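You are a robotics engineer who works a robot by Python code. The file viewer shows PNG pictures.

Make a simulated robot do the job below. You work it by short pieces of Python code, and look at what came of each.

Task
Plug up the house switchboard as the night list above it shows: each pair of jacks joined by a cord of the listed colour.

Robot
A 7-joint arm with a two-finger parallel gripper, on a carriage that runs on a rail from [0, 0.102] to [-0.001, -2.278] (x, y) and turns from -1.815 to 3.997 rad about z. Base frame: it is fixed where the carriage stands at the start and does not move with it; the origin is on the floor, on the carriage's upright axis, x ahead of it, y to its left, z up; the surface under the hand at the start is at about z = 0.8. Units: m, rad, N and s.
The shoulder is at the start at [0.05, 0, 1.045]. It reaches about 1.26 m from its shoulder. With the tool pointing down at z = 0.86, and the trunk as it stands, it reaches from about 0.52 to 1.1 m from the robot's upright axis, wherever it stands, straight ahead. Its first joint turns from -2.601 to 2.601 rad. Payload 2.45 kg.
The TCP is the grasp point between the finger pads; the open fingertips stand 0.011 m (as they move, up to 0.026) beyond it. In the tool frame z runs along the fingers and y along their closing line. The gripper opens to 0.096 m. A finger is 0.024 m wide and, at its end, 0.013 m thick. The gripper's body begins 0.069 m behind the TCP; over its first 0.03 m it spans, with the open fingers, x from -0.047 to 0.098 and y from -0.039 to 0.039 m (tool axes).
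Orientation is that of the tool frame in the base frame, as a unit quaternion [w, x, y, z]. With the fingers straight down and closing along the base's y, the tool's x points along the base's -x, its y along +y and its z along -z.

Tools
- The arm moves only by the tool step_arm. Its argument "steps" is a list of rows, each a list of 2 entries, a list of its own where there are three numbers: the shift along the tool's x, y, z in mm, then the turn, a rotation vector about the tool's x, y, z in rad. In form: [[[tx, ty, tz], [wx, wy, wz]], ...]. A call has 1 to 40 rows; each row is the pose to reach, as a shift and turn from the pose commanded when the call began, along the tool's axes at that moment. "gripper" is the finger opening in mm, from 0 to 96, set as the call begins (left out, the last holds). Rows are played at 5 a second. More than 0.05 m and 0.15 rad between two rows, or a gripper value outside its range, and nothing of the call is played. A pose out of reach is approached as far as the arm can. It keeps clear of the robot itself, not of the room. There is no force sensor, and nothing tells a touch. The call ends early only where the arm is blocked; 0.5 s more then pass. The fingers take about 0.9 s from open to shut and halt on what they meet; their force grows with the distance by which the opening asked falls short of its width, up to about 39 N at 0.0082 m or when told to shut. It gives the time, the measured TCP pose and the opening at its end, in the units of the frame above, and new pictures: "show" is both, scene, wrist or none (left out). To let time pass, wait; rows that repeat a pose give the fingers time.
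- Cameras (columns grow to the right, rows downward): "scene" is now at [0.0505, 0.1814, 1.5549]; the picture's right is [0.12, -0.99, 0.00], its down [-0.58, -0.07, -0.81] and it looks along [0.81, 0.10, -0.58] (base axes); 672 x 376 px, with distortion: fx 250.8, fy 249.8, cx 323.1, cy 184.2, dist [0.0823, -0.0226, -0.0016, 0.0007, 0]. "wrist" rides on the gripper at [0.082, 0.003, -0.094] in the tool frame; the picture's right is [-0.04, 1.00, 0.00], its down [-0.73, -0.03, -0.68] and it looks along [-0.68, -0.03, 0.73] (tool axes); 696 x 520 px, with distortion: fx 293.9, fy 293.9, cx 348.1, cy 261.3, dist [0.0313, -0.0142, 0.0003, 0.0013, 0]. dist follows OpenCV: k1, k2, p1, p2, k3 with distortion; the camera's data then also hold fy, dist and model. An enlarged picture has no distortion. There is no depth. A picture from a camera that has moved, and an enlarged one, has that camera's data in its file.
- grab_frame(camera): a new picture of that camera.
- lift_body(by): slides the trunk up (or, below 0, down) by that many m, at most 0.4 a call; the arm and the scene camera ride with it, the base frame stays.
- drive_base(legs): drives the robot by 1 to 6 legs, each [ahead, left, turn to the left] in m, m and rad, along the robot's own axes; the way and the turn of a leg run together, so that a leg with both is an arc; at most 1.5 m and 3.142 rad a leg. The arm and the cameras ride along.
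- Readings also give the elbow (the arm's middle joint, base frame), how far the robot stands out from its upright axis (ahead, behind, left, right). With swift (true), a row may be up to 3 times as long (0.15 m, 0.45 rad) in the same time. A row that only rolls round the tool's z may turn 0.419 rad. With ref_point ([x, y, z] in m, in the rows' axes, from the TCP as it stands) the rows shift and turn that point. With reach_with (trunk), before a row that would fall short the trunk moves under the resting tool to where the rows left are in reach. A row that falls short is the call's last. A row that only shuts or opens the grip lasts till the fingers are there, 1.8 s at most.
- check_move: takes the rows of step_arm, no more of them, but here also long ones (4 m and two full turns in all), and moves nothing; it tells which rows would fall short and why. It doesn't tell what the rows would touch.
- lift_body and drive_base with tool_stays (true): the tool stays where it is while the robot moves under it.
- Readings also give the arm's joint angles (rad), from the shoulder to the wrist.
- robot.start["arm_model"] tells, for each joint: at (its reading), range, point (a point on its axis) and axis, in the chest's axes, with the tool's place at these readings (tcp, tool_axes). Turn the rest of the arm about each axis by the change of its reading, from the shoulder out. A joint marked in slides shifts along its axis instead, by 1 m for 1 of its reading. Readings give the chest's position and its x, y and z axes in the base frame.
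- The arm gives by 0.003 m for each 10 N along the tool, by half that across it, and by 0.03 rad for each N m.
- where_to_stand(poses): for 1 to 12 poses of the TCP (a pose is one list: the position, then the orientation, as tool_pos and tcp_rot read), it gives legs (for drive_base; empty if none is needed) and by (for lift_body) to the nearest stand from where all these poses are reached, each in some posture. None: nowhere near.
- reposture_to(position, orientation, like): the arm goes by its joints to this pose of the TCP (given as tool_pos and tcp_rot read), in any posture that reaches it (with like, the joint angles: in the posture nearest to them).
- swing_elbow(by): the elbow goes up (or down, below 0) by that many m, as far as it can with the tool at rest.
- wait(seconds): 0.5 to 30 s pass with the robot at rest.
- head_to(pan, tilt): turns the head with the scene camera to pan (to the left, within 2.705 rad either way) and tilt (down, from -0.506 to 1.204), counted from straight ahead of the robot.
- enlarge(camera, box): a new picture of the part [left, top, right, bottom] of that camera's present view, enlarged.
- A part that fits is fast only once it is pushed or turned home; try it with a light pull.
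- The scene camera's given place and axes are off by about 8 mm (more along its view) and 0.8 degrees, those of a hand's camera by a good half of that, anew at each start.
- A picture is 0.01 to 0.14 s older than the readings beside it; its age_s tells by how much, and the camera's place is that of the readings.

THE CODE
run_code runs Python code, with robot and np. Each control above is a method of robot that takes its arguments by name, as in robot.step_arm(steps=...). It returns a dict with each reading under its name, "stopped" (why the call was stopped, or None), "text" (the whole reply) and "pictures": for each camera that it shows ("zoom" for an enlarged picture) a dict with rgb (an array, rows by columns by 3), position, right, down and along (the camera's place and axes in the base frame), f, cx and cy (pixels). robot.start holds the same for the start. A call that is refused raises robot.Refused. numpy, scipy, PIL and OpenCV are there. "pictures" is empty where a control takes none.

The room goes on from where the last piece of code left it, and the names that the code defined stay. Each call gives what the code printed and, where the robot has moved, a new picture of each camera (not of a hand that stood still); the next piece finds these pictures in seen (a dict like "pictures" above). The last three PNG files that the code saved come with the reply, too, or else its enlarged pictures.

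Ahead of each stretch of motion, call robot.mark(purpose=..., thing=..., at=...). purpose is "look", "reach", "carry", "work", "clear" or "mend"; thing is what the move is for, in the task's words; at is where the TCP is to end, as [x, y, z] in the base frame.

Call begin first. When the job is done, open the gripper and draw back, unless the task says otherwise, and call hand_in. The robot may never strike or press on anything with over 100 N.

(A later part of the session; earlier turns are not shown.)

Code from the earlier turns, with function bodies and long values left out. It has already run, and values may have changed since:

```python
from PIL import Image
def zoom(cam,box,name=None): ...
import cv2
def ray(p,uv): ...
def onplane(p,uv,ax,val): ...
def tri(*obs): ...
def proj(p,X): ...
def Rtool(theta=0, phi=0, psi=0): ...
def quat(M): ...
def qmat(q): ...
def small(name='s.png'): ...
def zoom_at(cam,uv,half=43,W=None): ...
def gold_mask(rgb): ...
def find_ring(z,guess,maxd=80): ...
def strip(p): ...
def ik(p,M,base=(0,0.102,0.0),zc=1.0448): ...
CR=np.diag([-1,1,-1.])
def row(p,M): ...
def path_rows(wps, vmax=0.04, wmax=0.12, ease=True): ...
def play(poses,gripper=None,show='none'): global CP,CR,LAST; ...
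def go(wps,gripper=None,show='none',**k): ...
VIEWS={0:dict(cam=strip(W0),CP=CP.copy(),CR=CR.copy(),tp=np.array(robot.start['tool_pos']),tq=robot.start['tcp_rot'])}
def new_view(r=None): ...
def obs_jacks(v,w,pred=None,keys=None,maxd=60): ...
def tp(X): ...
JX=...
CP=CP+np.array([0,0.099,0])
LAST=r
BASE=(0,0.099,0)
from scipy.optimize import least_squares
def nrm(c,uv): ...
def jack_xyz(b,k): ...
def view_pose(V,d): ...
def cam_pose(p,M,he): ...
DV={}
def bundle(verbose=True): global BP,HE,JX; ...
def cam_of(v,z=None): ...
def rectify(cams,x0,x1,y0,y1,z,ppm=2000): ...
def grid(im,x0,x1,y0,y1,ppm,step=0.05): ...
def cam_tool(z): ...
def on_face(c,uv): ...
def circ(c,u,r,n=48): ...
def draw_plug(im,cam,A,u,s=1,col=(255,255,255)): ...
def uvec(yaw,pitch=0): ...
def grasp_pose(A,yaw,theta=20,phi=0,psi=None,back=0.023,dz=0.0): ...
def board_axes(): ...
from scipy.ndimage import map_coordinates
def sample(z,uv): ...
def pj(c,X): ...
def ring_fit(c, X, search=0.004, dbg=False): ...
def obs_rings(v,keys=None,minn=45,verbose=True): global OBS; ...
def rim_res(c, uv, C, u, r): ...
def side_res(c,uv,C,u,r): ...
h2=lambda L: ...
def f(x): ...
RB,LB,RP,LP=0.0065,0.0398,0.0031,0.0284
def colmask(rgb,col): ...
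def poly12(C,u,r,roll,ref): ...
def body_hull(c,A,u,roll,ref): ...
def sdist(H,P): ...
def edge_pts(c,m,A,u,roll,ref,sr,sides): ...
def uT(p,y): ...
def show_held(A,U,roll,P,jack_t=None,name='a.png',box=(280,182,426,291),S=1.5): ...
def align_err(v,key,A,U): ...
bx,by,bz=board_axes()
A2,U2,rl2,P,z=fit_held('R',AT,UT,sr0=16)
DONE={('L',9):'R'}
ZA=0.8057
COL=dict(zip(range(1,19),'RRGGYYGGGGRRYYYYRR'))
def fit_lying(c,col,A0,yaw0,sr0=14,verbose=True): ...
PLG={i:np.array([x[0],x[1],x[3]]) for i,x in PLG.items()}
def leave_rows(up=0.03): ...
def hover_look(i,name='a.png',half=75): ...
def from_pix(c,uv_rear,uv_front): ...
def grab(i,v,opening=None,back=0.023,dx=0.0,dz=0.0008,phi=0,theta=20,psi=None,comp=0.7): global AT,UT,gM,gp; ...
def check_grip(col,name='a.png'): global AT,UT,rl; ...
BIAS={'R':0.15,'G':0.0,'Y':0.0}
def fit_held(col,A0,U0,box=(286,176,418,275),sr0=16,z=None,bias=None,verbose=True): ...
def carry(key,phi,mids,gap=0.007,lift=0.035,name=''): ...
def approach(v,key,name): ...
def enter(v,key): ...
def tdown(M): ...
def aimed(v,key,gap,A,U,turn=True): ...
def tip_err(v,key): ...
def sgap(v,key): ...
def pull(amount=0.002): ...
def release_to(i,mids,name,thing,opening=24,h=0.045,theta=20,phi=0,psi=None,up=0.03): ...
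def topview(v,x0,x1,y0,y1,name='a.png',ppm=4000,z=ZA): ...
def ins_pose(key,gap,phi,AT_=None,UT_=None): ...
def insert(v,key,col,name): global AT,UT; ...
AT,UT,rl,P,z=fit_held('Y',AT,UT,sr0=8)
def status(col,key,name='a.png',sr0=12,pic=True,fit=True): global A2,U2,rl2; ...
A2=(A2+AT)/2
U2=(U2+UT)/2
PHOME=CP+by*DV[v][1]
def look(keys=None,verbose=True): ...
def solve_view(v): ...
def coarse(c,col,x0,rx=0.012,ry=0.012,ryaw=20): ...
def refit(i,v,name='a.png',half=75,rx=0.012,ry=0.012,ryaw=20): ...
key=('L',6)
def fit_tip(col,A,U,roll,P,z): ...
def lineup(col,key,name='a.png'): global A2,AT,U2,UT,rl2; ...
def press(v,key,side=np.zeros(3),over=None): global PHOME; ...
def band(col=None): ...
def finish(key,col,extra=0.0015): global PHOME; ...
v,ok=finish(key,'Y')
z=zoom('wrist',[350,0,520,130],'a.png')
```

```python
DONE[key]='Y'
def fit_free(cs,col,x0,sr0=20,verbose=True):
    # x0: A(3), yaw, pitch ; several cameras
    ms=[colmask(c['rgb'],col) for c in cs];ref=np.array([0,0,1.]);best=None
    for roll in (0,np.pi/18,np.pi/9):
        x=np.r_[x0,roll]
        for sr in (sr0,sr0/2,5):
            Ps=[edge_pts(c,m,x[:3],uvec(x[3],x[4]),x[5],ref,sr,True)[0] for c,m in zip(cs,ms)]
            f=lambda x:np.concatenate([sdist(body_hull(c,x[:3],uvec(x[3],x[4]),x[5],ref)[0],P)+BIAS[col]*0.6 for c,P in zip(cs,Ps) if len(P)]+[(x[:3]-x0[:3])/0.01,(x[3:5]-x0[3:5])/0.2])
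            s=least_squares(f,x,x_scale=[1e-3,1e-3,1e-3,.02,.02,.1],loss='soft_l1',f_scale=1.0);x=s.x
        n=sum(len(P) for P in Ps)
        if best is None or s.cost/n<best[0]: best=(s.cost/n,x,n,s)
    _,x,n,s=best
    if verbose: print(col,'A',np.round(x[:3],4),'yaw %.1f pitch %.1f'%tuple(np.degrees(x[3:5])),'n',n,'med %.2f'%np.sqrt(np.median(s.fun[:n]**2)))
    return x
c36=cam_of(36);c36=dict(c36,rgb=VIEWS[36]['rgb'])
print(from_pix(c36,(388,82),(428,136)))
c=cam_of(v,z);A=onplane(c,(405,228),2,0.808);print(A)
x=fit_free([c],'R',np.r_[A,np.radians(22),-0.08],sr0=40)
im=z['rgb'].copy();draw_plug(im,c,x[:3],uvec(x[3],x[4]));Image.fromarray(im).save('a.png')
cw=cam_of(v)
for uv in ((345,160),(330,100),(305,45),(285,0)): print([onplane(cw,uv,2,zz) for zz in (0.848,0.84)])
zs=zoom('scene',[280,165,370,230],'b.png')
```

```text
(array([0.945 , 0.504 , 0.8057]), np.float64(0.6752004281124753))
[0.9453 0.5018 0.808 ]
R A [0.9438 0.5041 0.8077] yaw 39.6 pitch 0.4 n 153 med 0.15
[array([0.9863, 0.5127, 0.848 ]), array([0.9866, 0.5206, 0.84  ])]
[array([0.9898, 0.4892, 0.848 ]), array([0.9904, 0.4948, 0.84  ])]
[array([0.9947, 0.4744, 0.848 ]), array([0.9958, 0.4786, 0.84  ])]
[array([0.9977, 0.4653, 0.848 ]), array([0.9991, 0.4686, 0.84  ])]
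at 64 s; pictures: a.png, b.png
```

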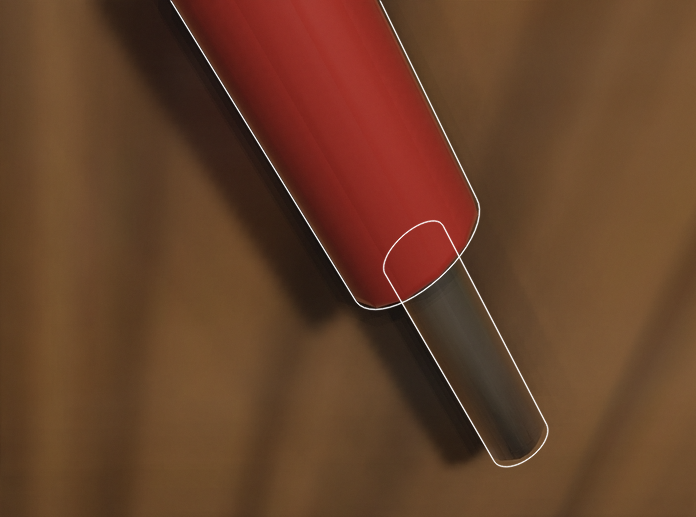

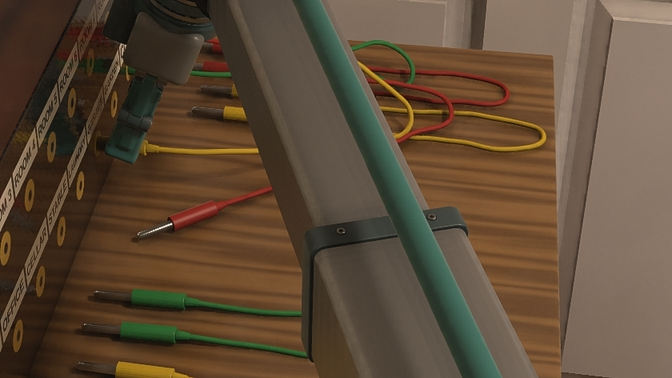

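```python
def release_to(i,mids,name,thing,opening=24,h=0.045,theta=20,phi=0,psi=None,up=0.03,off=(0,0,0)):
    gp,gM,s=grasp_pose(PLG[i],PLG[i][2],theta=theta,phi=phi,psi=psi,back=0.022,dz=0.0008);hov=gp-h*gM[:,2]+np.array(off)
    robot.mark(purpose='clear',thing=name,at=list(map(float,leave_rows(up)[0])))
    r=play([(CP,CR)],gripper=opening)
    wps=[leave_rows(up)]+mids+[(hov+[0.0,-0.004,0.022],gM),(hov,gM,0.025)]
    poses=path_rows(wps);Lm=max(ik(p,M,BASE)['L'] for p,M in poses);print('Lmax',Lm);assert Lm<1.052
    robot.mark(purpose='reach',thing=thing,at=list(map(float,gp)))
    return play(poses,show='wrist')
PLG[11]=np.array([0.945,0.504,np.radians(39)])
r=release_to(11,[],'yellow cord plug in GARAGE jack','other red cord plug',opening=23,h=0.038,psi=33,off=(-0.009,-0.004,0),up=0.035)
v=look(verbose=False)
A=np.array([PLG[11][0],PLG[11][1],ZA]);z=zoom_at('wrist',proj(cam_of(v),A-0.015*uvec(PLG[11][2]))[0],75);c=cam_of(v,z)
x=fit_free([c],'R',np.r_[A,PLG[11][2],0],sr0=24)
im=z['rgb'].copy();draw_plug(im,c,x[:3],uvec(x[3],x[4]));Image.fromarray(im).save('a.png')
```

```text
t 64.6 rows 1 pos [0.9854 0.5392 0.8719] err mm [ 1.  -0.3  0. ] rot [ 0.003  0.003 -0.001] grip 0.023 stopped None
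Lmax 1.0024
t 67.1 rows 10 pos [0.9622 0.4645 0.8643] err mm [ 0.8 -0.7  0.2] rot [ 0.     0.001 -0.005] grip 0.023 stopped None
view 43 n 12 dev mm [ 0.5  -0.66  0.31] rad [-0.0002  0.0007 -0.0043] maxres 2.1
R A [0.9452 0.5018 0.8087] yaw 39.1 pitch -2.4 n 99 med 0.24
at 67 s; pictures: scene, wrist, a.png
```

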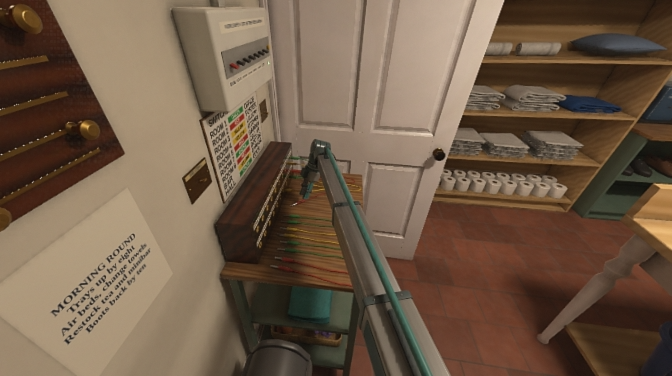

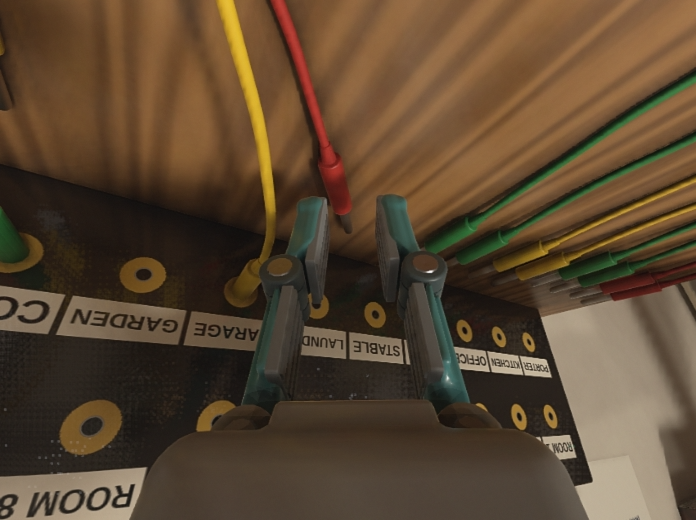

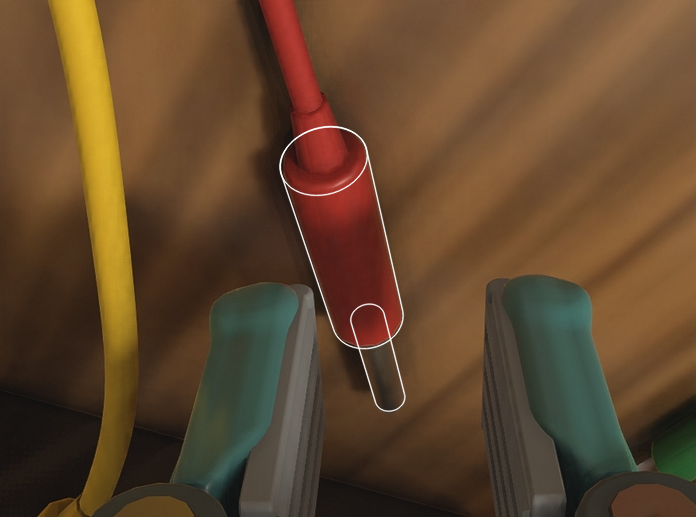

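```python
PLG[11]=np.array([0.9440,0.5040,np.radians(39)])
r=grab(11,v,back=0.022,psi=36,dz=0.0012)
UT=uT(np.radians(23),0)
v=check_grip('R')
```

```text
t 68.2 rows 4 pos [0.9619 0.4821 0.8293] err mm [-0.5  1.4  0.5] rot [ 0.001  0.003 -0.005] grip 0.023 stopped None
t 69.2 rows 1 pos [0.9618 0.4822 0.8291] err mm [-0.6  1.5  0.3] rot [ 0.001  0.003 -0.005] grip 0.0128 stopped None
view 44 n 8 dev mm [0.06 0.39 0.08] rad [ 0.0009  0.0007 -0.0034] maxres 1.3
expected [-20.57   0.3   32.03]
held A mm [-19.96   0.09  30.72] pitch deg 21.24 yaw -0.12 n 48 41 8 rms 0.52
held A mm [-20.01   0.07  30.75] pitch deg 21.22 yaw -0.17 n 48 41 9 rms 0.54
plug front [0.9452 0.5048 0.8068] axis [-0.5825  0.8126 -0.0201]
at 69 s; pictures: scene, wrist, a.png
```

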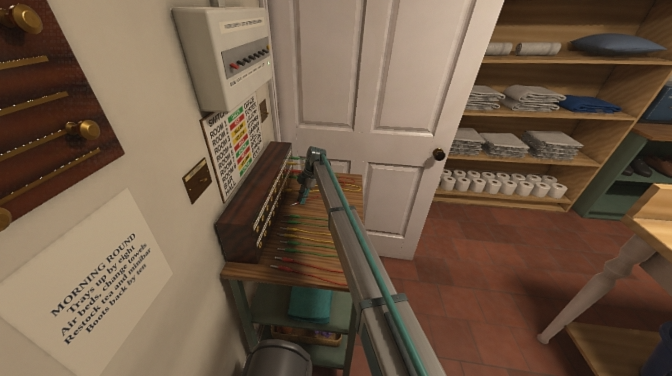

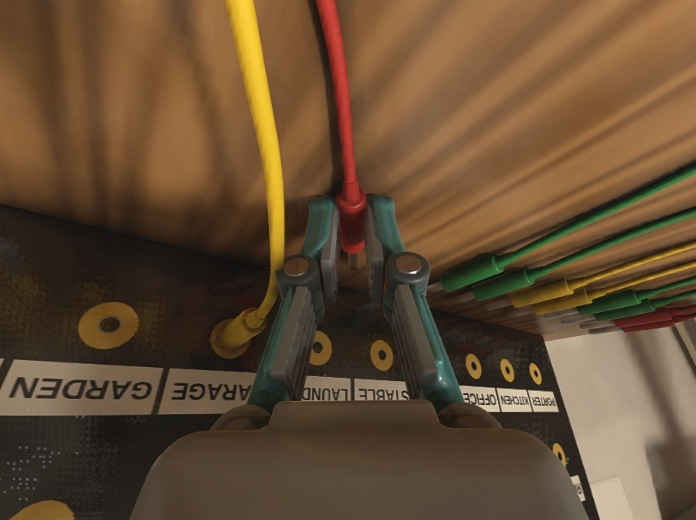

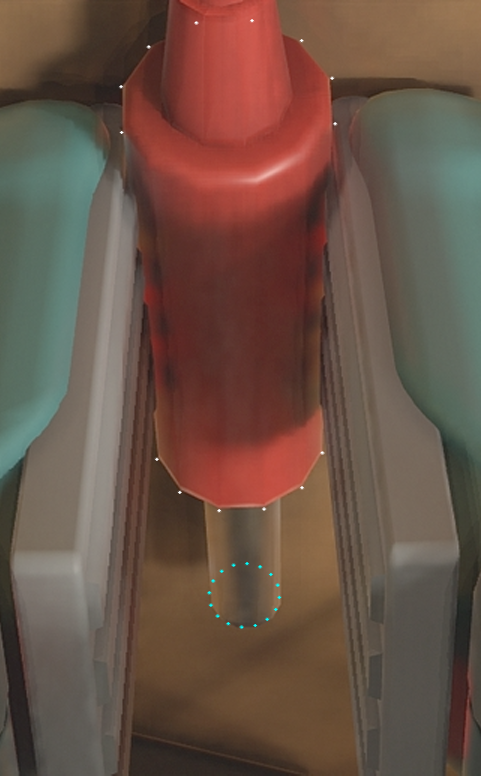

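```python
def carry(key,phi,mids,gap=0.007,lift=0.035,name='',liftoff=(0,-0.002,0)):
    pp,pM=ins_pose(key,gap,phi);pp=pp+[0,0,0.0006]
    wps=[(CP+[0,0,lift]+np.array(liftoff),CR,0.025)]+mids+[(pp+[0,-0.012,0.0],pM,0.035),(pp,pM,0.008)]
    poses=path_rows(wps);Lm=max(max(ik(p,M,BASE)['L'] for p,M in poses),ik(*ins_pose(key,-0.037,phi),BASE)['L']);print('Lmax',Lm)
    assert Lm<1.05
    robot.mark(purpose='carry',thing=name,at=list(map(float,pp)))
    return play(poses,show='wrist')
key=('U',7)
r=carry(key,9,[(np.array([0.975,0.48,0.925]),Rtool(21,4,18))],lift=0.04,liftoff=(-0.005,-0.003,0),name='red cord plug to ROOM 8 jack')
v=lineup('R',key)
```

```text
Lmax 1.0315
t 71.6 rows 10 pos [1.037  0.5061 0.9483] err mm [-0.6 -0.3 -0.2] rot [-0.     0.    -0.004] grip 0.0128 stopped None
view 45 n 12 dev mm [ 0.6  -0.74 -0.43] rad [-0.0004  0.001  -0.0022] maxres 0.8
held A mm [-20.87   0.18  32.36] pitch deg 20.93 yaw 0.12 n 48 41 13 rms 0.26
tip edge off 4.3 px (sd 0.5) -> 0.3; A [-21.74   0.21  33.16] pitch 19.92 yaw 0.19
tip - jack mm (x,y,z) [ 0.65 -5.28 -1.57] axis lean deg (x,z) [-0.43  1.2 ]
aim err [ 0.54 -5.28 -0.87]
at 72 s; pictures: scene, wrist, a.png
```

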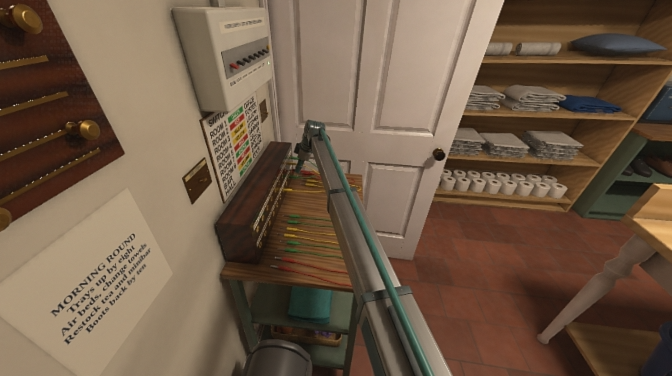

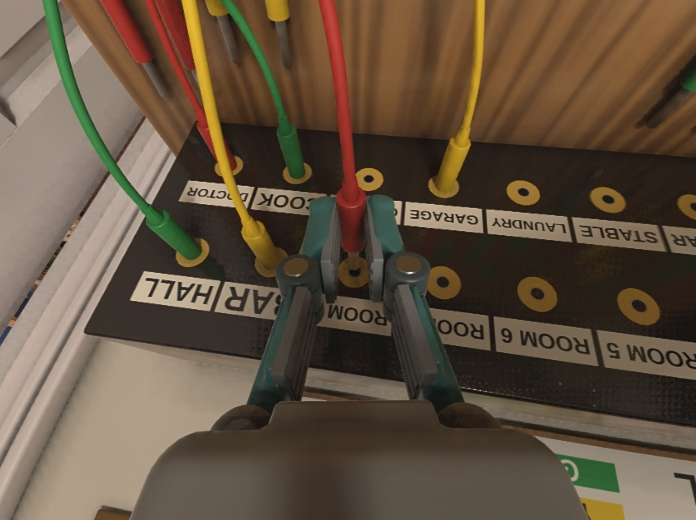

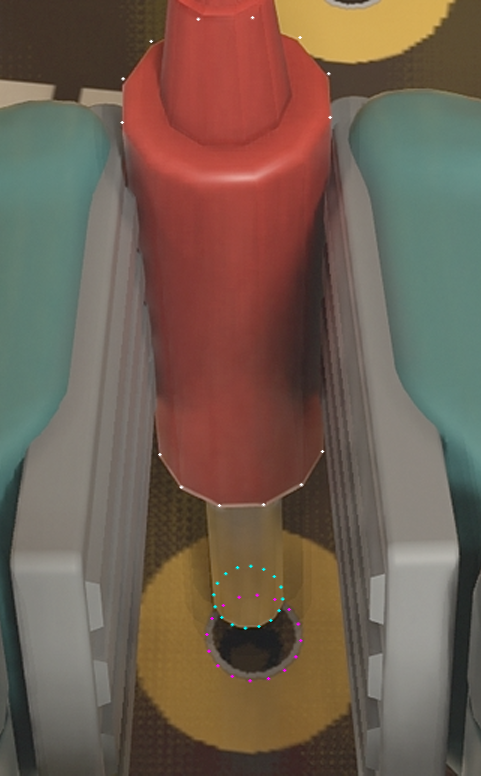

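```python
def insert(v,key,col,name):
    v,e=approach(v,key,name)
    if np.hypot(e[0],e[2])>1.4: print('not lined up');return status(col,key),False
    r=enter(v,key)
    v=status(col,key,name='b.png')
    tipin=LP-sgap(v,key);ang=np.degrees(np.arccos(np.clip(U2@UT,-1,1)))
    if tipin<0.002 or ang>3.5 or DV[v][1]<-0.003: print('did not enter cleanly',tipin,ang);return v,False
    r=press(v,key)
    v=status(col,key)
    return v,True
def approach(v,key,name):
    robot.mark(purpose='work',thing=name,at=list(map(float,aimed(v,key,-LP,AT,UT)[0])))
    e=tip_err(v,key)
    if np.hypot(e[0],e[2])>1.2:
        p1,M1=aimed(v,key,0.0028,AT,UT,turn=False)
        r=play([(p1,M1)],show='wrist');v=look(verbose=False);e=tip_err(v,key);print('tip err',np.round(e,2))
    return v,e
def enter(v,key):
    e=tip_err(v,key)
    gs=(0.0035,0.0,-0.0055) if e[1]<-4.5 else (0.0015,-0.001,-0.006)
    # the arm runs out about 0.5 mm as it starts along the hole
    return play([(p-[0.0003,0,0],M) for p,M in (aimed(v,key,g,AT,UT,turn=False) for g in gs)],show='wrist')
v,ok=insert(v,key,'R','red cord plug into ROOM 8 jack')
if ok and sgap(v,key)<0.0006:
    v,ok=finish(key,'R',extra=0);print(ok)
```

```text
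t 72.7 rows 3 pos [1.0369 0.5162 0.9494] err mm [ 0.2 -1.  -0. ] rot [-0.     0.    -0.004] grip 0.0128 stopped None
view 46 n 11 dev mm [ 1.09 -0.95 -0.4 ] rad [-0.0006  0.0013 -0.0011] maxres 0.9
held A mm [-20.93   0.17  32.48] pitch deg 21.48 yaw 0.15 n 48 43 13 rms 0.21
tip - jack mm (x,y,z) [ 0.36  4.29 -1.09] axis lean deg (x,z) [-0.21 -0.34]
shoulder gap mm 24.11 (by first grip fit 23.11)
t 73.9 rows 5 pos [1.0375 0.5415 0.9498] err mm [ 0.8 -6.6  0.4] rot [-0.01  -0.001 -0.006] grip 0.0128 stopped None
view 47 n 10 dev mm [ 0.8  -7.62  0.35] rad [-0.0107  0.0015 -0.0041] maxres 1.0
held A mm [-20.77   0.14  32.17] pitch deg 20.86 yaw 0.08 n 48 41 13 rms 0.37
tip - jack mm (x,y,z) [ 0.21 28.07 -0.39] axis lean deg (x,z) [-0.07 -0.3 ]
shoulder gap mm 0.33 (by first grip fit -0.92)
view 48 n 10 dev mm [ 0.8  -7.62  0.35] rad [-0.0107  0.0016 -0.004 ] maxres 0.9
t 74.6 rows 2 pos [1.0373 0.5413 0.9494] err mm [ 0.6  3.  -0. ] rot [-0.003 -0.002 -0.007] grip 0.0128 stopped None
view 49 n 10 dev mm [0.67 2.01 0.01] rad [-0.0035 -0.0013 -0.005 ] maxres 0.8
held A mm [-20.81   0.16  32.19] pitch deg 20.83 yaw 0.12 n 47 41 12 rms 0.37
tip - jack mm (x,y,z) [ 0.17 28.07 -0.3 ] axis lean deg (x,z) [-0.06  0.14]
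shoulder gap mm 0.33 (by first grip fit -0.89)
ring edge / shoulder px [567. 507.] [567. 507.] [570. 507.]
True
at 75 s; pictures: scene, wrist, b.png, a.png
```

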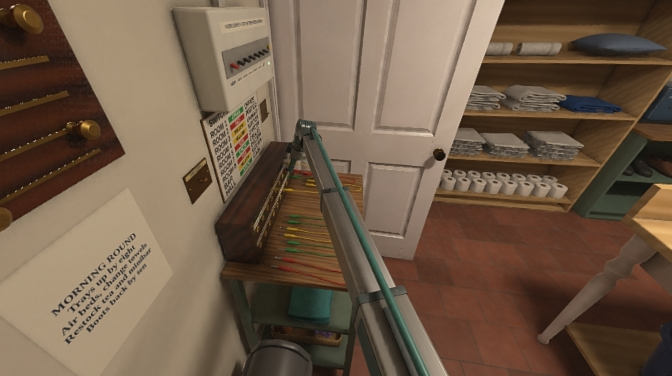

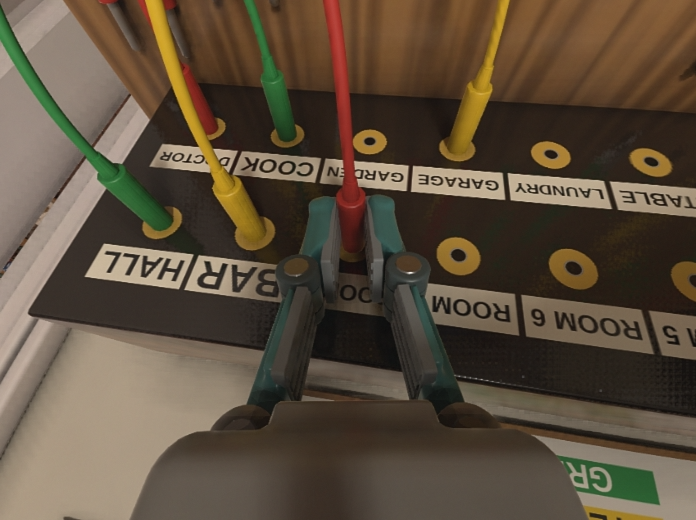

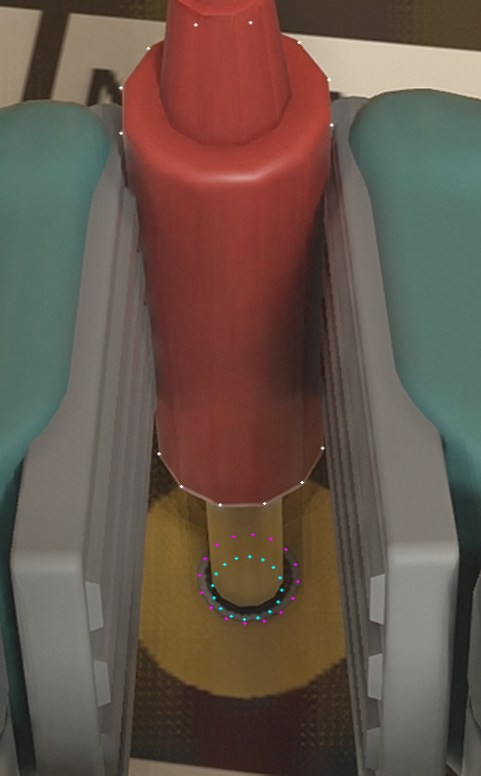

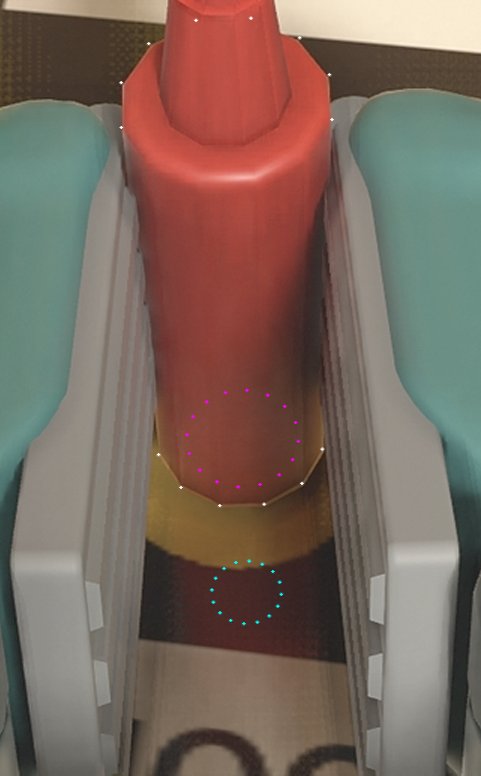

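```python
DONE[key]='R'
r=release_to(7,[(np.array([0.93,0.48,0.955]),Rtool(20,4,0))],'red cord plug in ROOM 8 jack','green cord plug',opening=23,h=0.04)
v=look(verbose=False);sc=refit(7,v)
for i in (8,6,5): refit(i,v,None)
zs=zoom('scene',[270,150,380,240],'b.png')
```

```text
t 75.4 rows 1 pos [1.0355 0.5384 0.9486] err mm [-1.2  0.1 -0.8] rot [-0.002 -0.002  0.001] grip 0.0221 stopped None
Lmax 1.0261
t 78.0 rows 10 pos [0.821  0.4725 0.8655] err mm [ 1.4  0.1 -0.5] rot [ 0.001  0.001 -0.007] grip 0.0221 stopped None
view 50 n 11 dev mm [ 1.62 -0.24 -0.84] rad [ 0.0001  0.0002 -0.0053] maxres 1.3
7 score 1.00 G A [0.8197 0.5159] yaw -0.0 n 30 19 50 med 0.96 mean -0.96
8 score 0.96 G A [0.8553 0.5164] yaw 0.5 n 8 17 46 med 0.80 mean -0.80
6 score 1.00 Y A [0.7792 0.5099] yaw -2.5 n 32 13 63 med 0.33 mean 0.15
5 score 1.00 Y A [0.743  0.5114] yaw -2.5 n 26 12 41 med 0.39 mean 0.02
at 78 s; pictures: scene, wrist, a.png, b.png
```

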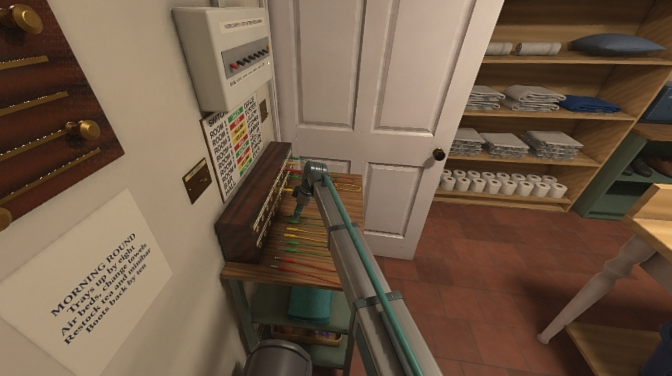

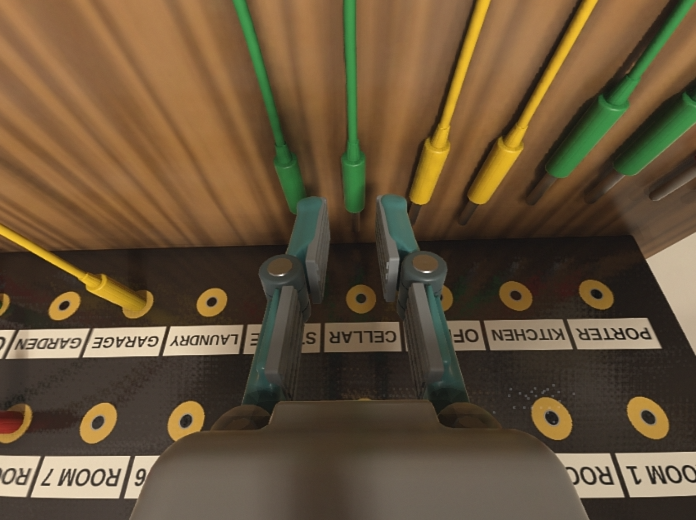

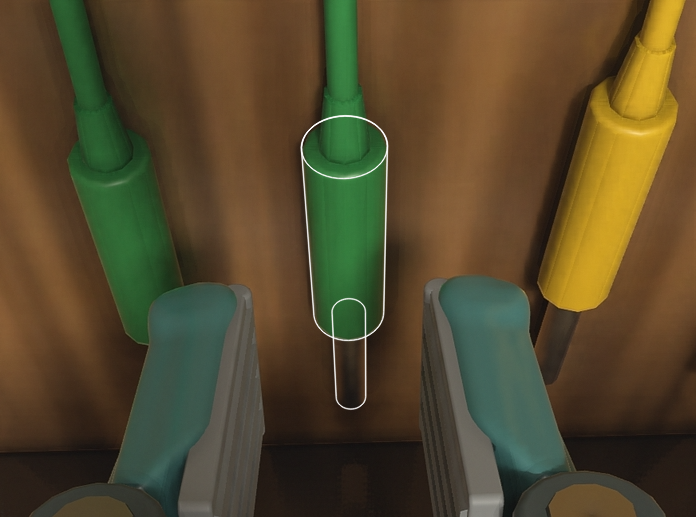

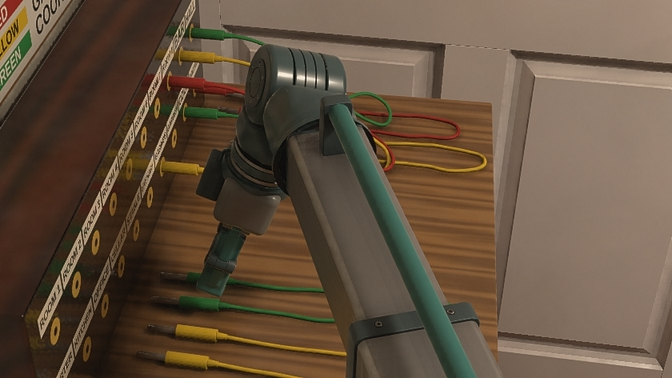

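```python
def pick(i,v,**k):
    r=grab(i,v,**k)
    assert 0.0115<r['gripper_width']<0.0142,r['gripper_width']
    v=check_grip(COL[i],'c.png')
    assert abs(AT[1])<0.0012 and 15<np.degrees(np.arctan2(UT[2],-UT[0]))<32
    return v
v=pick(7,v,back=0.022)
key=('L',3)
r=carry(key,0,[],lift=0.025,name='green cord plug to CELLAR jack')
v=lineup('G',key)
```

```text
t 79.1 rows 4 pos [0.8195 0.4856 0.8289] err mm [ 1.  -0.3  0.5] rot [ 0.001  0.001 -0.004] grip 0.0221 stopped None
t 80.1 rows 1 pos [0.8184 0.4861 0.8286] err mm [-0.1  0.2  0.2] rot [ 0.001  0.    -0.001] grip 0.0128 stopped None
view 51 n 9 dev mm [ 0.57 -0.75  0.06] rad [-0.0002  0.0007 -0.0011] maxres 2.3
expected [-20.57   0.3   31.61]
held A mm [-21.5    0.4   32.23] pitch deg 20.40 yaw 0.56 n 43 29 4 rms 0.40
held A mm [-21.54   0.41  32.27] pitch deg 20.36 yaw 0.57 n 44 29 4 rms 0.43
plug front [0.8187 0.5164 0.8055] axis [-0.0085  0.9999 -0.0065]
Lmax 0.8531
t 81.6 rows 5 pos [0.8154 0.5048 0.8716] err mm [-1.3  0.1 -0.4] rot [ 0.005 -0.002 -0.004] grip 0.0128 stopped None
view 52 n 12 dev mm [-0.59 -0.69 -0.8 ] rad [ 0.0025  0.0011 -0.0009] maxres 1.5
held A mm [-21.23   0.23  32.06] pitch deg 20.66 yaw 0.33 n 54 32 12 rms 0.30
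tip edge off 3.4 px (sd 0.4) -> 0.2; A [-22.06   0.22  32.86] pitch 19.79 yaw 0.35
tip - jack mm (x,y,z) [-0.26 -6.95 -0.84] axis lean deg (x,z) [0.28 0.71]
aim err [-0.26 -6.95 -0.14]
at 82 s; pictures: scene, wrist, c.png, a.png
```

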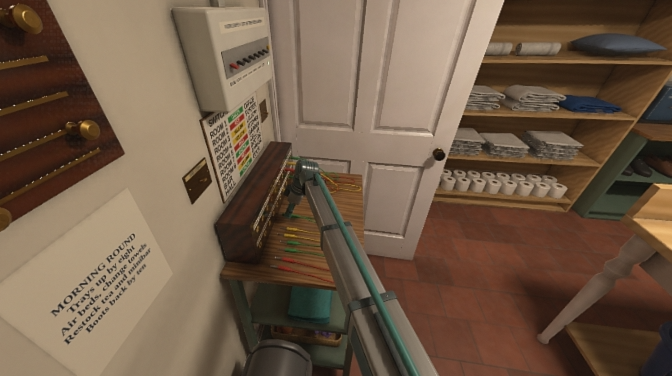

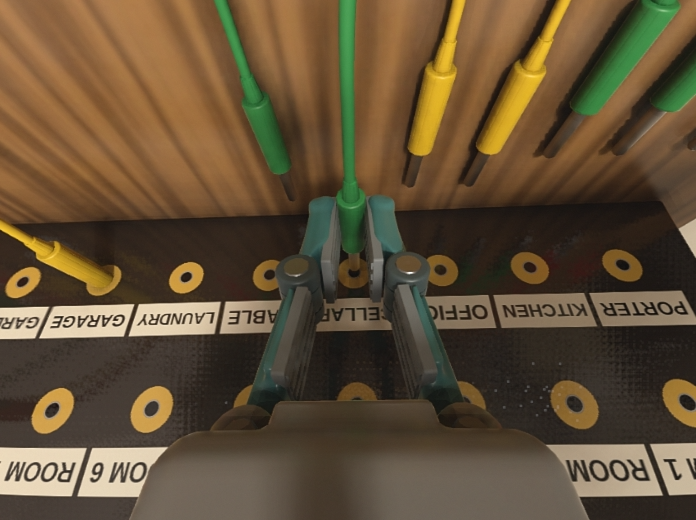

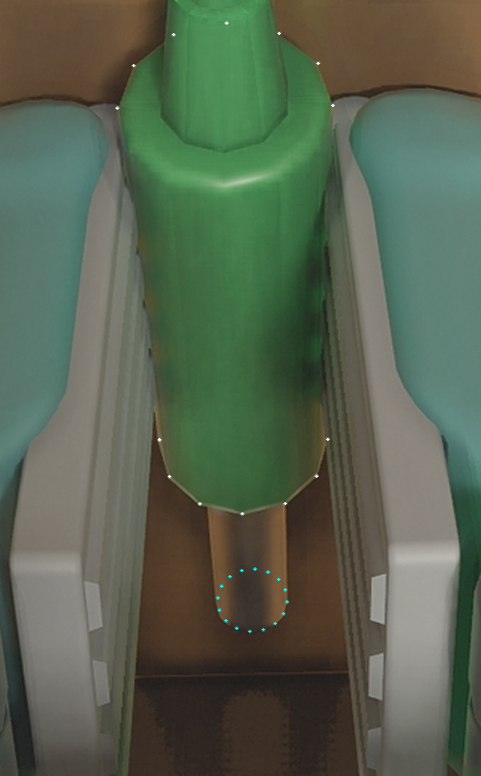

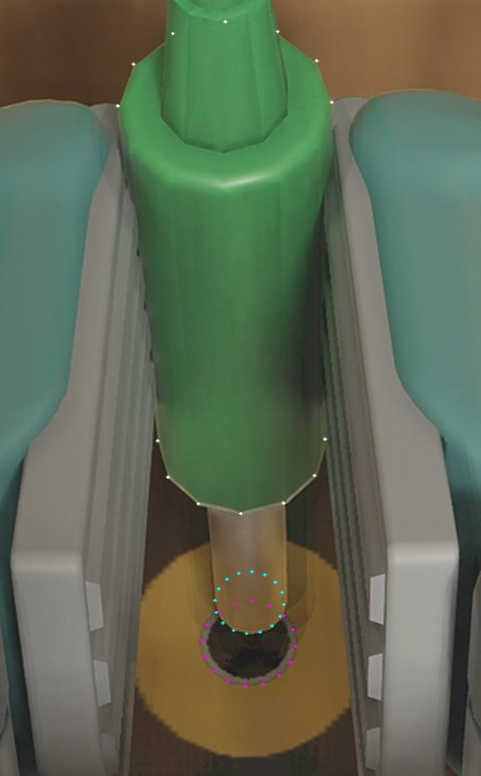

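```python
def plug_in(v,key,col,name):
    v,ok=insert(v,key,col,name)
    if not ok: return v,False
    g=(JX[key]-(lambda pM:pM[0]+pM[1]@AT)(view_pose(VIEWS[v],DV[v])))@by
    b=band();print('band',b[0]-b[1],'give mm %.1f'%(-DV[v][1]*1000))
    v,ok=finish(key,col,extra=0 if (g<-0.0002 and b[0]-b[1]<63) else 0.0015)
    if ok: DONE[key]=col
    print('holds',ok);return v,ok
v,ok=plug_in(v,key,'G','green cord plug into CELLAR jack')
```

```text
t 82.6 rows 3 pos [0.8156 0.5174 0.8717] err mm [-1.1  0.2 -0.4] rot [ 0.002  0.    -0.   ] grip 0.0128 stopped None
view 53 n 11 dev mm [ 0.35 -0.38 -0.83] rad [0.0013 0.0023 0.0018] maxres 2.1
held A mm [-21.09   0.26  31.93] pitch deg 20.80 yaw 0.36 n 47 31 10 rms 0.28
tip - jack mm (x,y,z) [ 0.4   4.56 -0.77] axis lean deg (x,z) [ 0.11 -0.36]
shoulder gap mm 23.84 (by first grip fit 22.61)
t 83.8 rows 5 pos [0.8171 0.5415 0.8711] err mm [ 0.4 -5.5 -1. ] rot [-0.01   0.003  0.002] grip 0.0128 stopped None
view 54 n 11 dev mm [ 0.21 -6.04 -0.28] rad [-0.0105  0.0034  0.0026] maxres 2.1
held A mm [-20.46   0.95  31.  ] pitch deg 20.80 yaw 1.31 n 34 32 13 rms 0.43
tip - jack mm (x,y,z) [-0.98 27.6  -0.25] axis lean deg (x,z) [-0.89 -1.04]
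shoulder gap mm 0.79 (by first grip fit -1.33)
band 57.86183835780753 give mm 6.0
view 55 n 11 dev mm [ 0.22 -6.03 -0.29] rad [-0.0105  0.0034  0.0026] maxres 1.9
t 84.5 rows 2 pos [0.8171 0.5414 0.8709] err mm [ 0.4  2.6 -1.2] rot [-0.005  0.002  0.001] grip 0.0128 stopped None
view 56 n 11 dev mm [ 0.16  2.09 -0.44] rad [-0.0066  0.0022  0.0022] maxres 2.0
held A mm [-20.36   0.99  30.87] pitch deg 20.90 yaw 1.39 n 34 32 13 rms 0.37
tip - jack mm (x,y,z) [-1.07 27.43 -0.14] axis lean deg (x,z) [-0.95 -0.91]
shoulder gap mm 0.96 (by first grip fit -1.31)
ring edge / shoulder px [572. 514.] [572. 514.] [572. 514.]
holds True
at 84 s; pictures: scene, wrist, b.png, a.png
```

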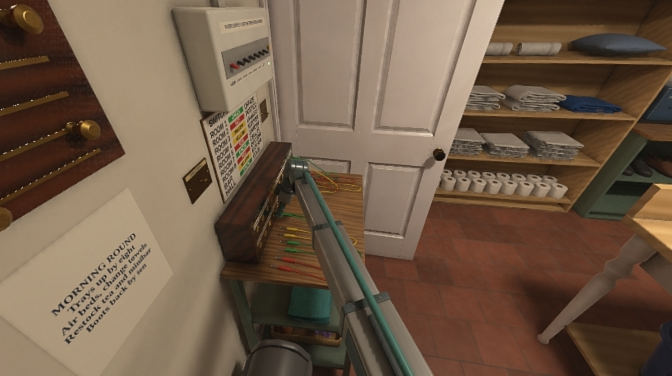

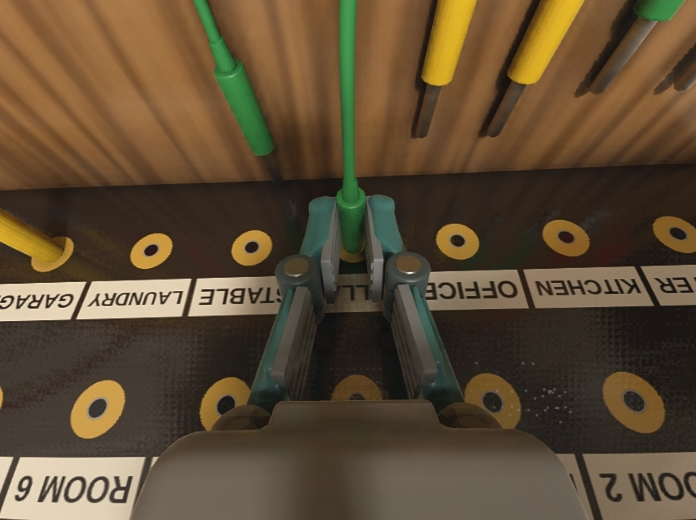

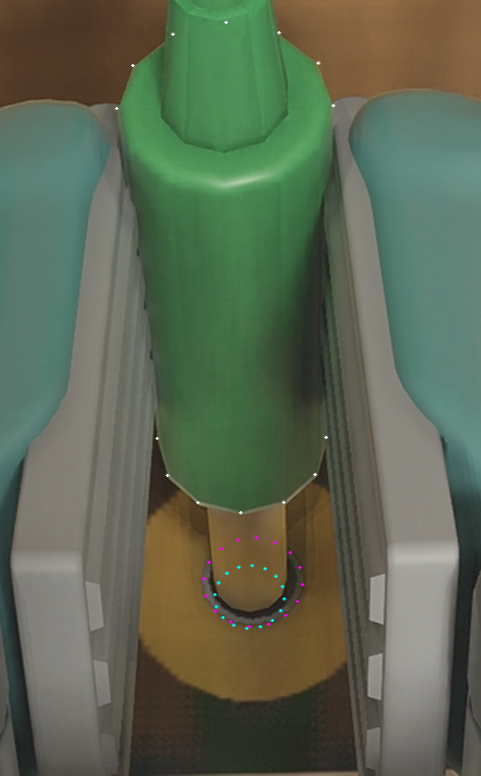

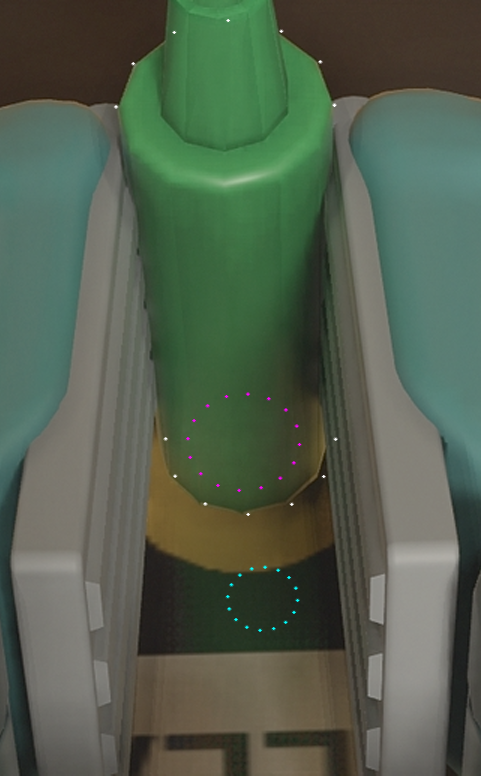

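```python
z=zoom('wrist',[180,20,330,200]);c=cam_of(v,z)
sc,x0=coarse(c,'G',np.array([0.853,0.53,0.0]),0.012,0.016,16);x=fit_lying(c,'G',x0,x0[2]);PLG[8]=x[:3]
r=release_to(6,[],'green cord plug in CELLAR jack','yellow cord plug',opening=23,h=0.04)
v=look(verbose=False);sc=refit(6,v)
zs=zoom('scene',[270,145,380,235],'b.png')
```

```text
G A [0.8627 0.5418] yaw 3.3 n 28 15 80 med 1.22 mean -1.22
t 85.0 rows 1 pos [0.8163 0.5406 0.8715] err mm [-0.4  1.8 -0.6] rot [-0.003  0.002  0.001] grip 0.0222 stopped None
Lmax 0.8486
t 86.8 rows 6 pos [0.778  0.4673 0.8648] err mm [ 0.7  1.2 -1.2] rot [ 0.007 -0.001 -0.002] grip 0.0222 stopped None
view 57 n 12 dev mm [ 0.94  1.29 -0.32] rad [0.0049 0.0011 0.0001] maxres 2.1
6 score 1.00 Y A [0.7794 0.5098] yaw -2.6 n 30 12 56 med 0.27 mean 0.21
at 87 s; pictures: scene, wrist, a.png, b.png
```

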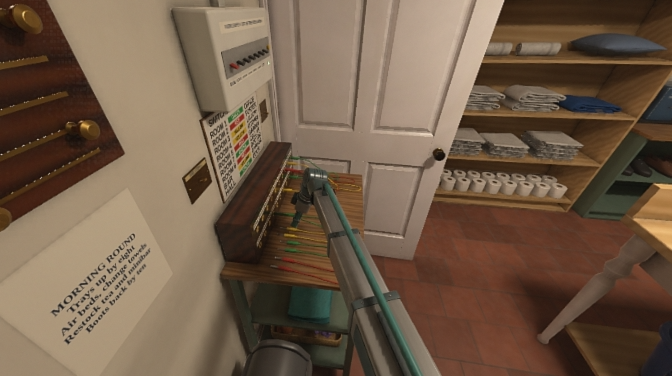

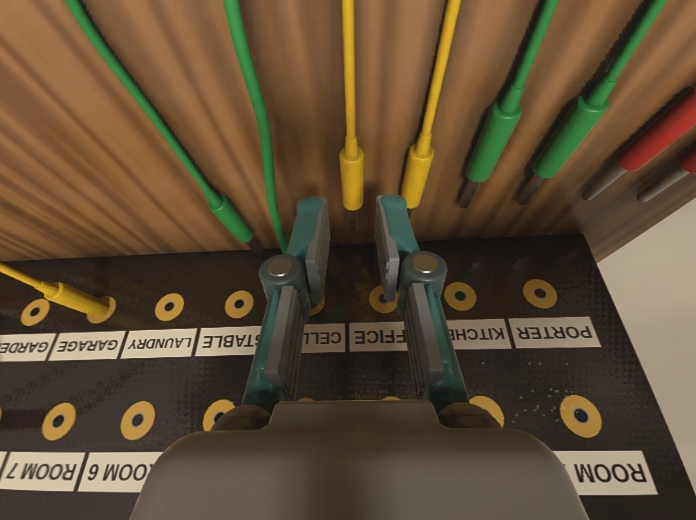

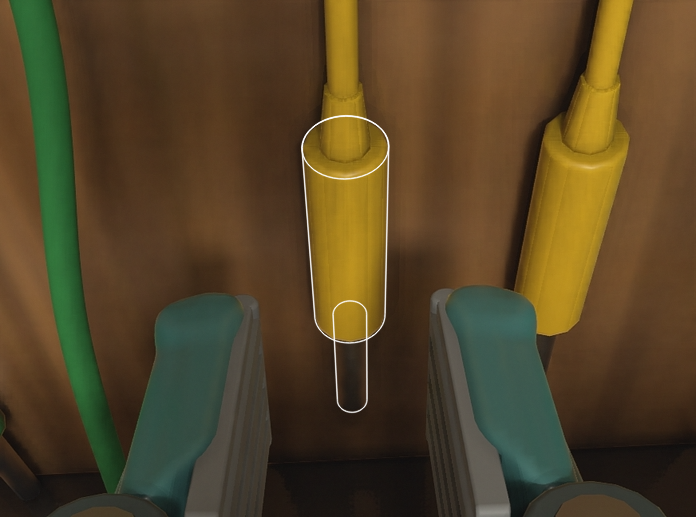

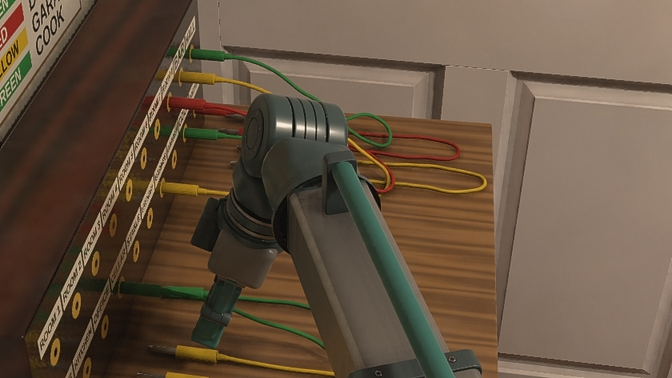

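```python
v=pick(6,v,back=0.022)
key=('U',3)
r=carry(key,0,[(np.array([0.785,0.48,0.92]),Rtool(20,0,-1))],lift=0.04,name='yellow cord plug to ROOM 4 jack')
v=lineup('Y',key)
```

```text
t 88.0 rows 4 pos [0.778  0.4779 0.8294] err mm [ 0.6 -0.9  1. ] rot [ 0.007 -0.001  0.001] grip 0.0222 stopped None
t 89.1 rows 1 pos [0.7779 0.4794 0.8288] err mm [0.5 0.6 0.4] rot [ 0.007 -0.001  0.001] grip 0.0128 stopped None
view 58 n 9 dev mm [ 0.57 -0.    0.04] rad [ 0.0046 -0.      0.0022] maxres 2.2
expected [-20.57   0.3   31.61]
held A mm [-21.43   0.18  32.32] pitch deg 20.51 yaw -0.01 n 54 32 14 rms 0.41
held A mm [-21.48   0.17  32.36] pitch deg 20.46 yaw -0.02 n 55 31 14 rms 0.43
plug front [0.7791 0.5101 0.8055] axis [ 0.0435  0.999  -0.0034]
Lmax 0.8599
t 91.0 rows 7 pos [0.8159 0.5043 0.9481] err mm [-0.9 -0.4 -2. ] rot [ 0.003 -0.001 -0.001] grip 0.0128 stopped None
view 59 n 16 dev mm [-0.91 -0.32 -1.32] rad [ 0.0027 -0.0012 -0.0008] maxres 1.1
held A mm [-21.4    0.09  32.57] pitch deg 20.66 yaw -0.12 n 58 31 12 rms 0.20
tip edge off 3.3 px (sd 0.4) -> 0.4; A [-22.01   0.1   33.13] pitch 19.93 yaw -0.09
tip - jack mm (x,y,z) [-0.73 -6.49 -1.53] axis lean deg (x,z) [0.11 0.68]
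aim err [-0.73 -6.49 -0.83]
at 91 s; pictures: scene, wrist, c.png, a.png
```

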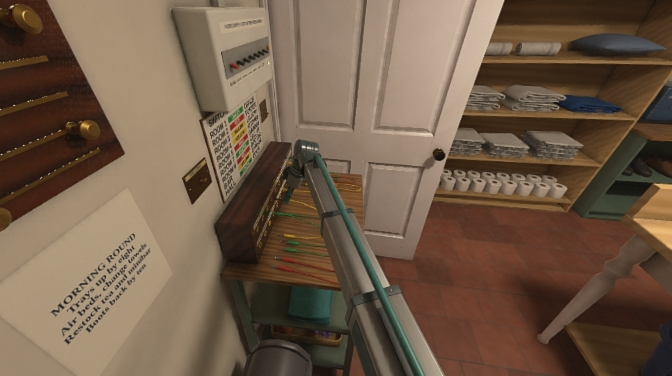

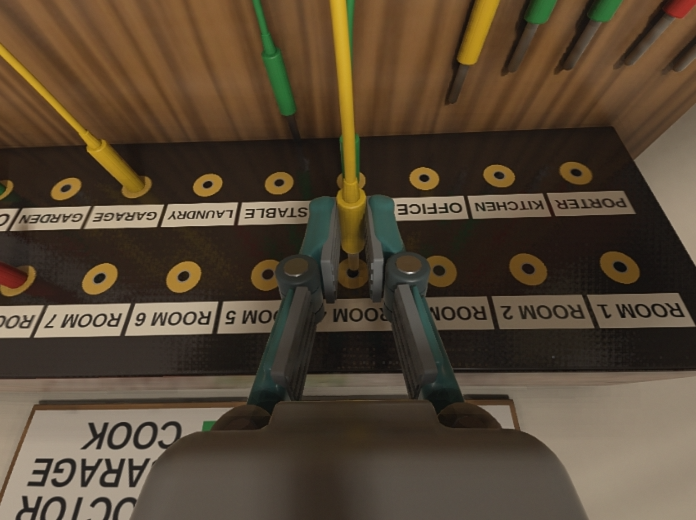

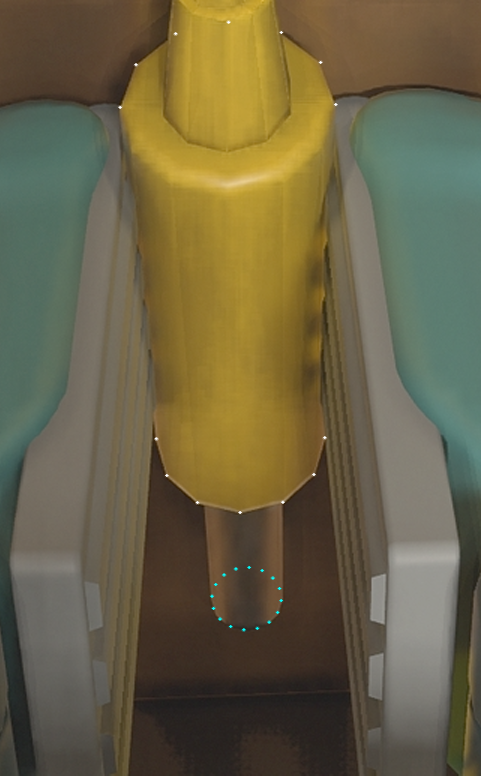

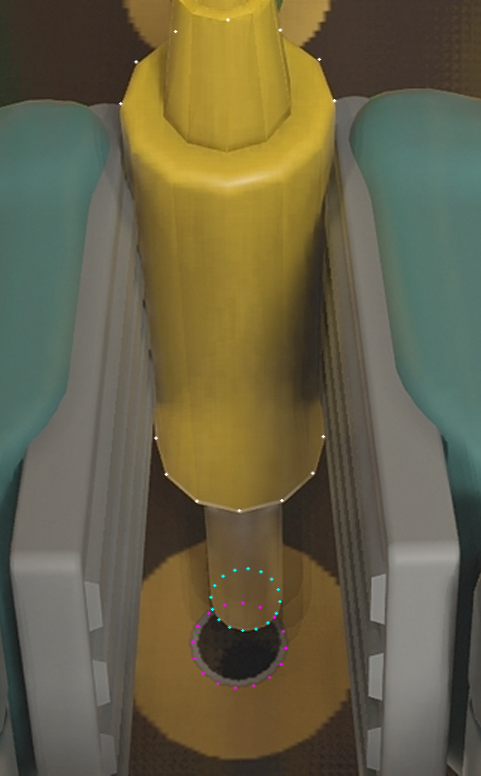

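```python
v,ok=plug_in(v,key,'Y','yellow cord plug into ROOM 4 jack')
```

```text
t 92.1 rows 3 pos [0.8165 0.5173 0.9497] err mm [-0.7  0.6 -1.2] rot [ 0.001 -0.001  0.002] grip 0.0128 stopped None
view 60 n 14 dev mm [-0.15 -0.32 -1.07] rad [-0.001  -0.0001  0.0013] maxres 1.3
tip - jack mm (x,y,z) [ 0.31  5.42 -0.67] axis lean deg (x,z) [-0.01  0.47]
shoulder gap mm 22.98 (by first grip fit 22.98)
t 93.6 rows 5 pos [0.8173 0.5408 0.9501] err mm [ 0.1 -5.  -0.8] rot [-0.006  0.001  0.001] grip 0.0128 stopped None
view 61 n 14 dev mm [ 0.07 -4.97 -0.53] rad [-0.0073  0.0014  0.0017] maxres 1.6
tip - jack mm (x,y,z) [ 0.47 29.69 -0.51] axis lean deg (x,z) [-0.03  0.11]
shoulder gap mm -1.29 (by first grip fit -1.29)
band 53.94682152908058 give mm 5.0
view 62 n 14 dev mm [ 0.07 -4.97 -0.53] rad [-0.0072  0.0014  0.0017] maxres 1.6
t 94.3 rows 2 pos [0.8172 0.5406 0.9496] err mm [ 0.   2.  -1.3] rot [ 0.003 -0.002  0.001] grip 0.0128 stopped None
view 63 n 14 dev mm [-0.03  2.12 -0.95] rad [ 0.0021 -0.0011  0.001 ] maxres 1.7
tip - jack mm (x,y,z) [ 0.47 29.83 -0.36] axis lean deg (x,z) [0.01 0.65]
shoulder gap mm -1.43 (by first grip fit -1.43)
ring edge / shoulder px [564. 510.] [564. 510.] [566. 510.]
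holds True
at 94 s; pictures: scene, wrist, b.png, a.png
```

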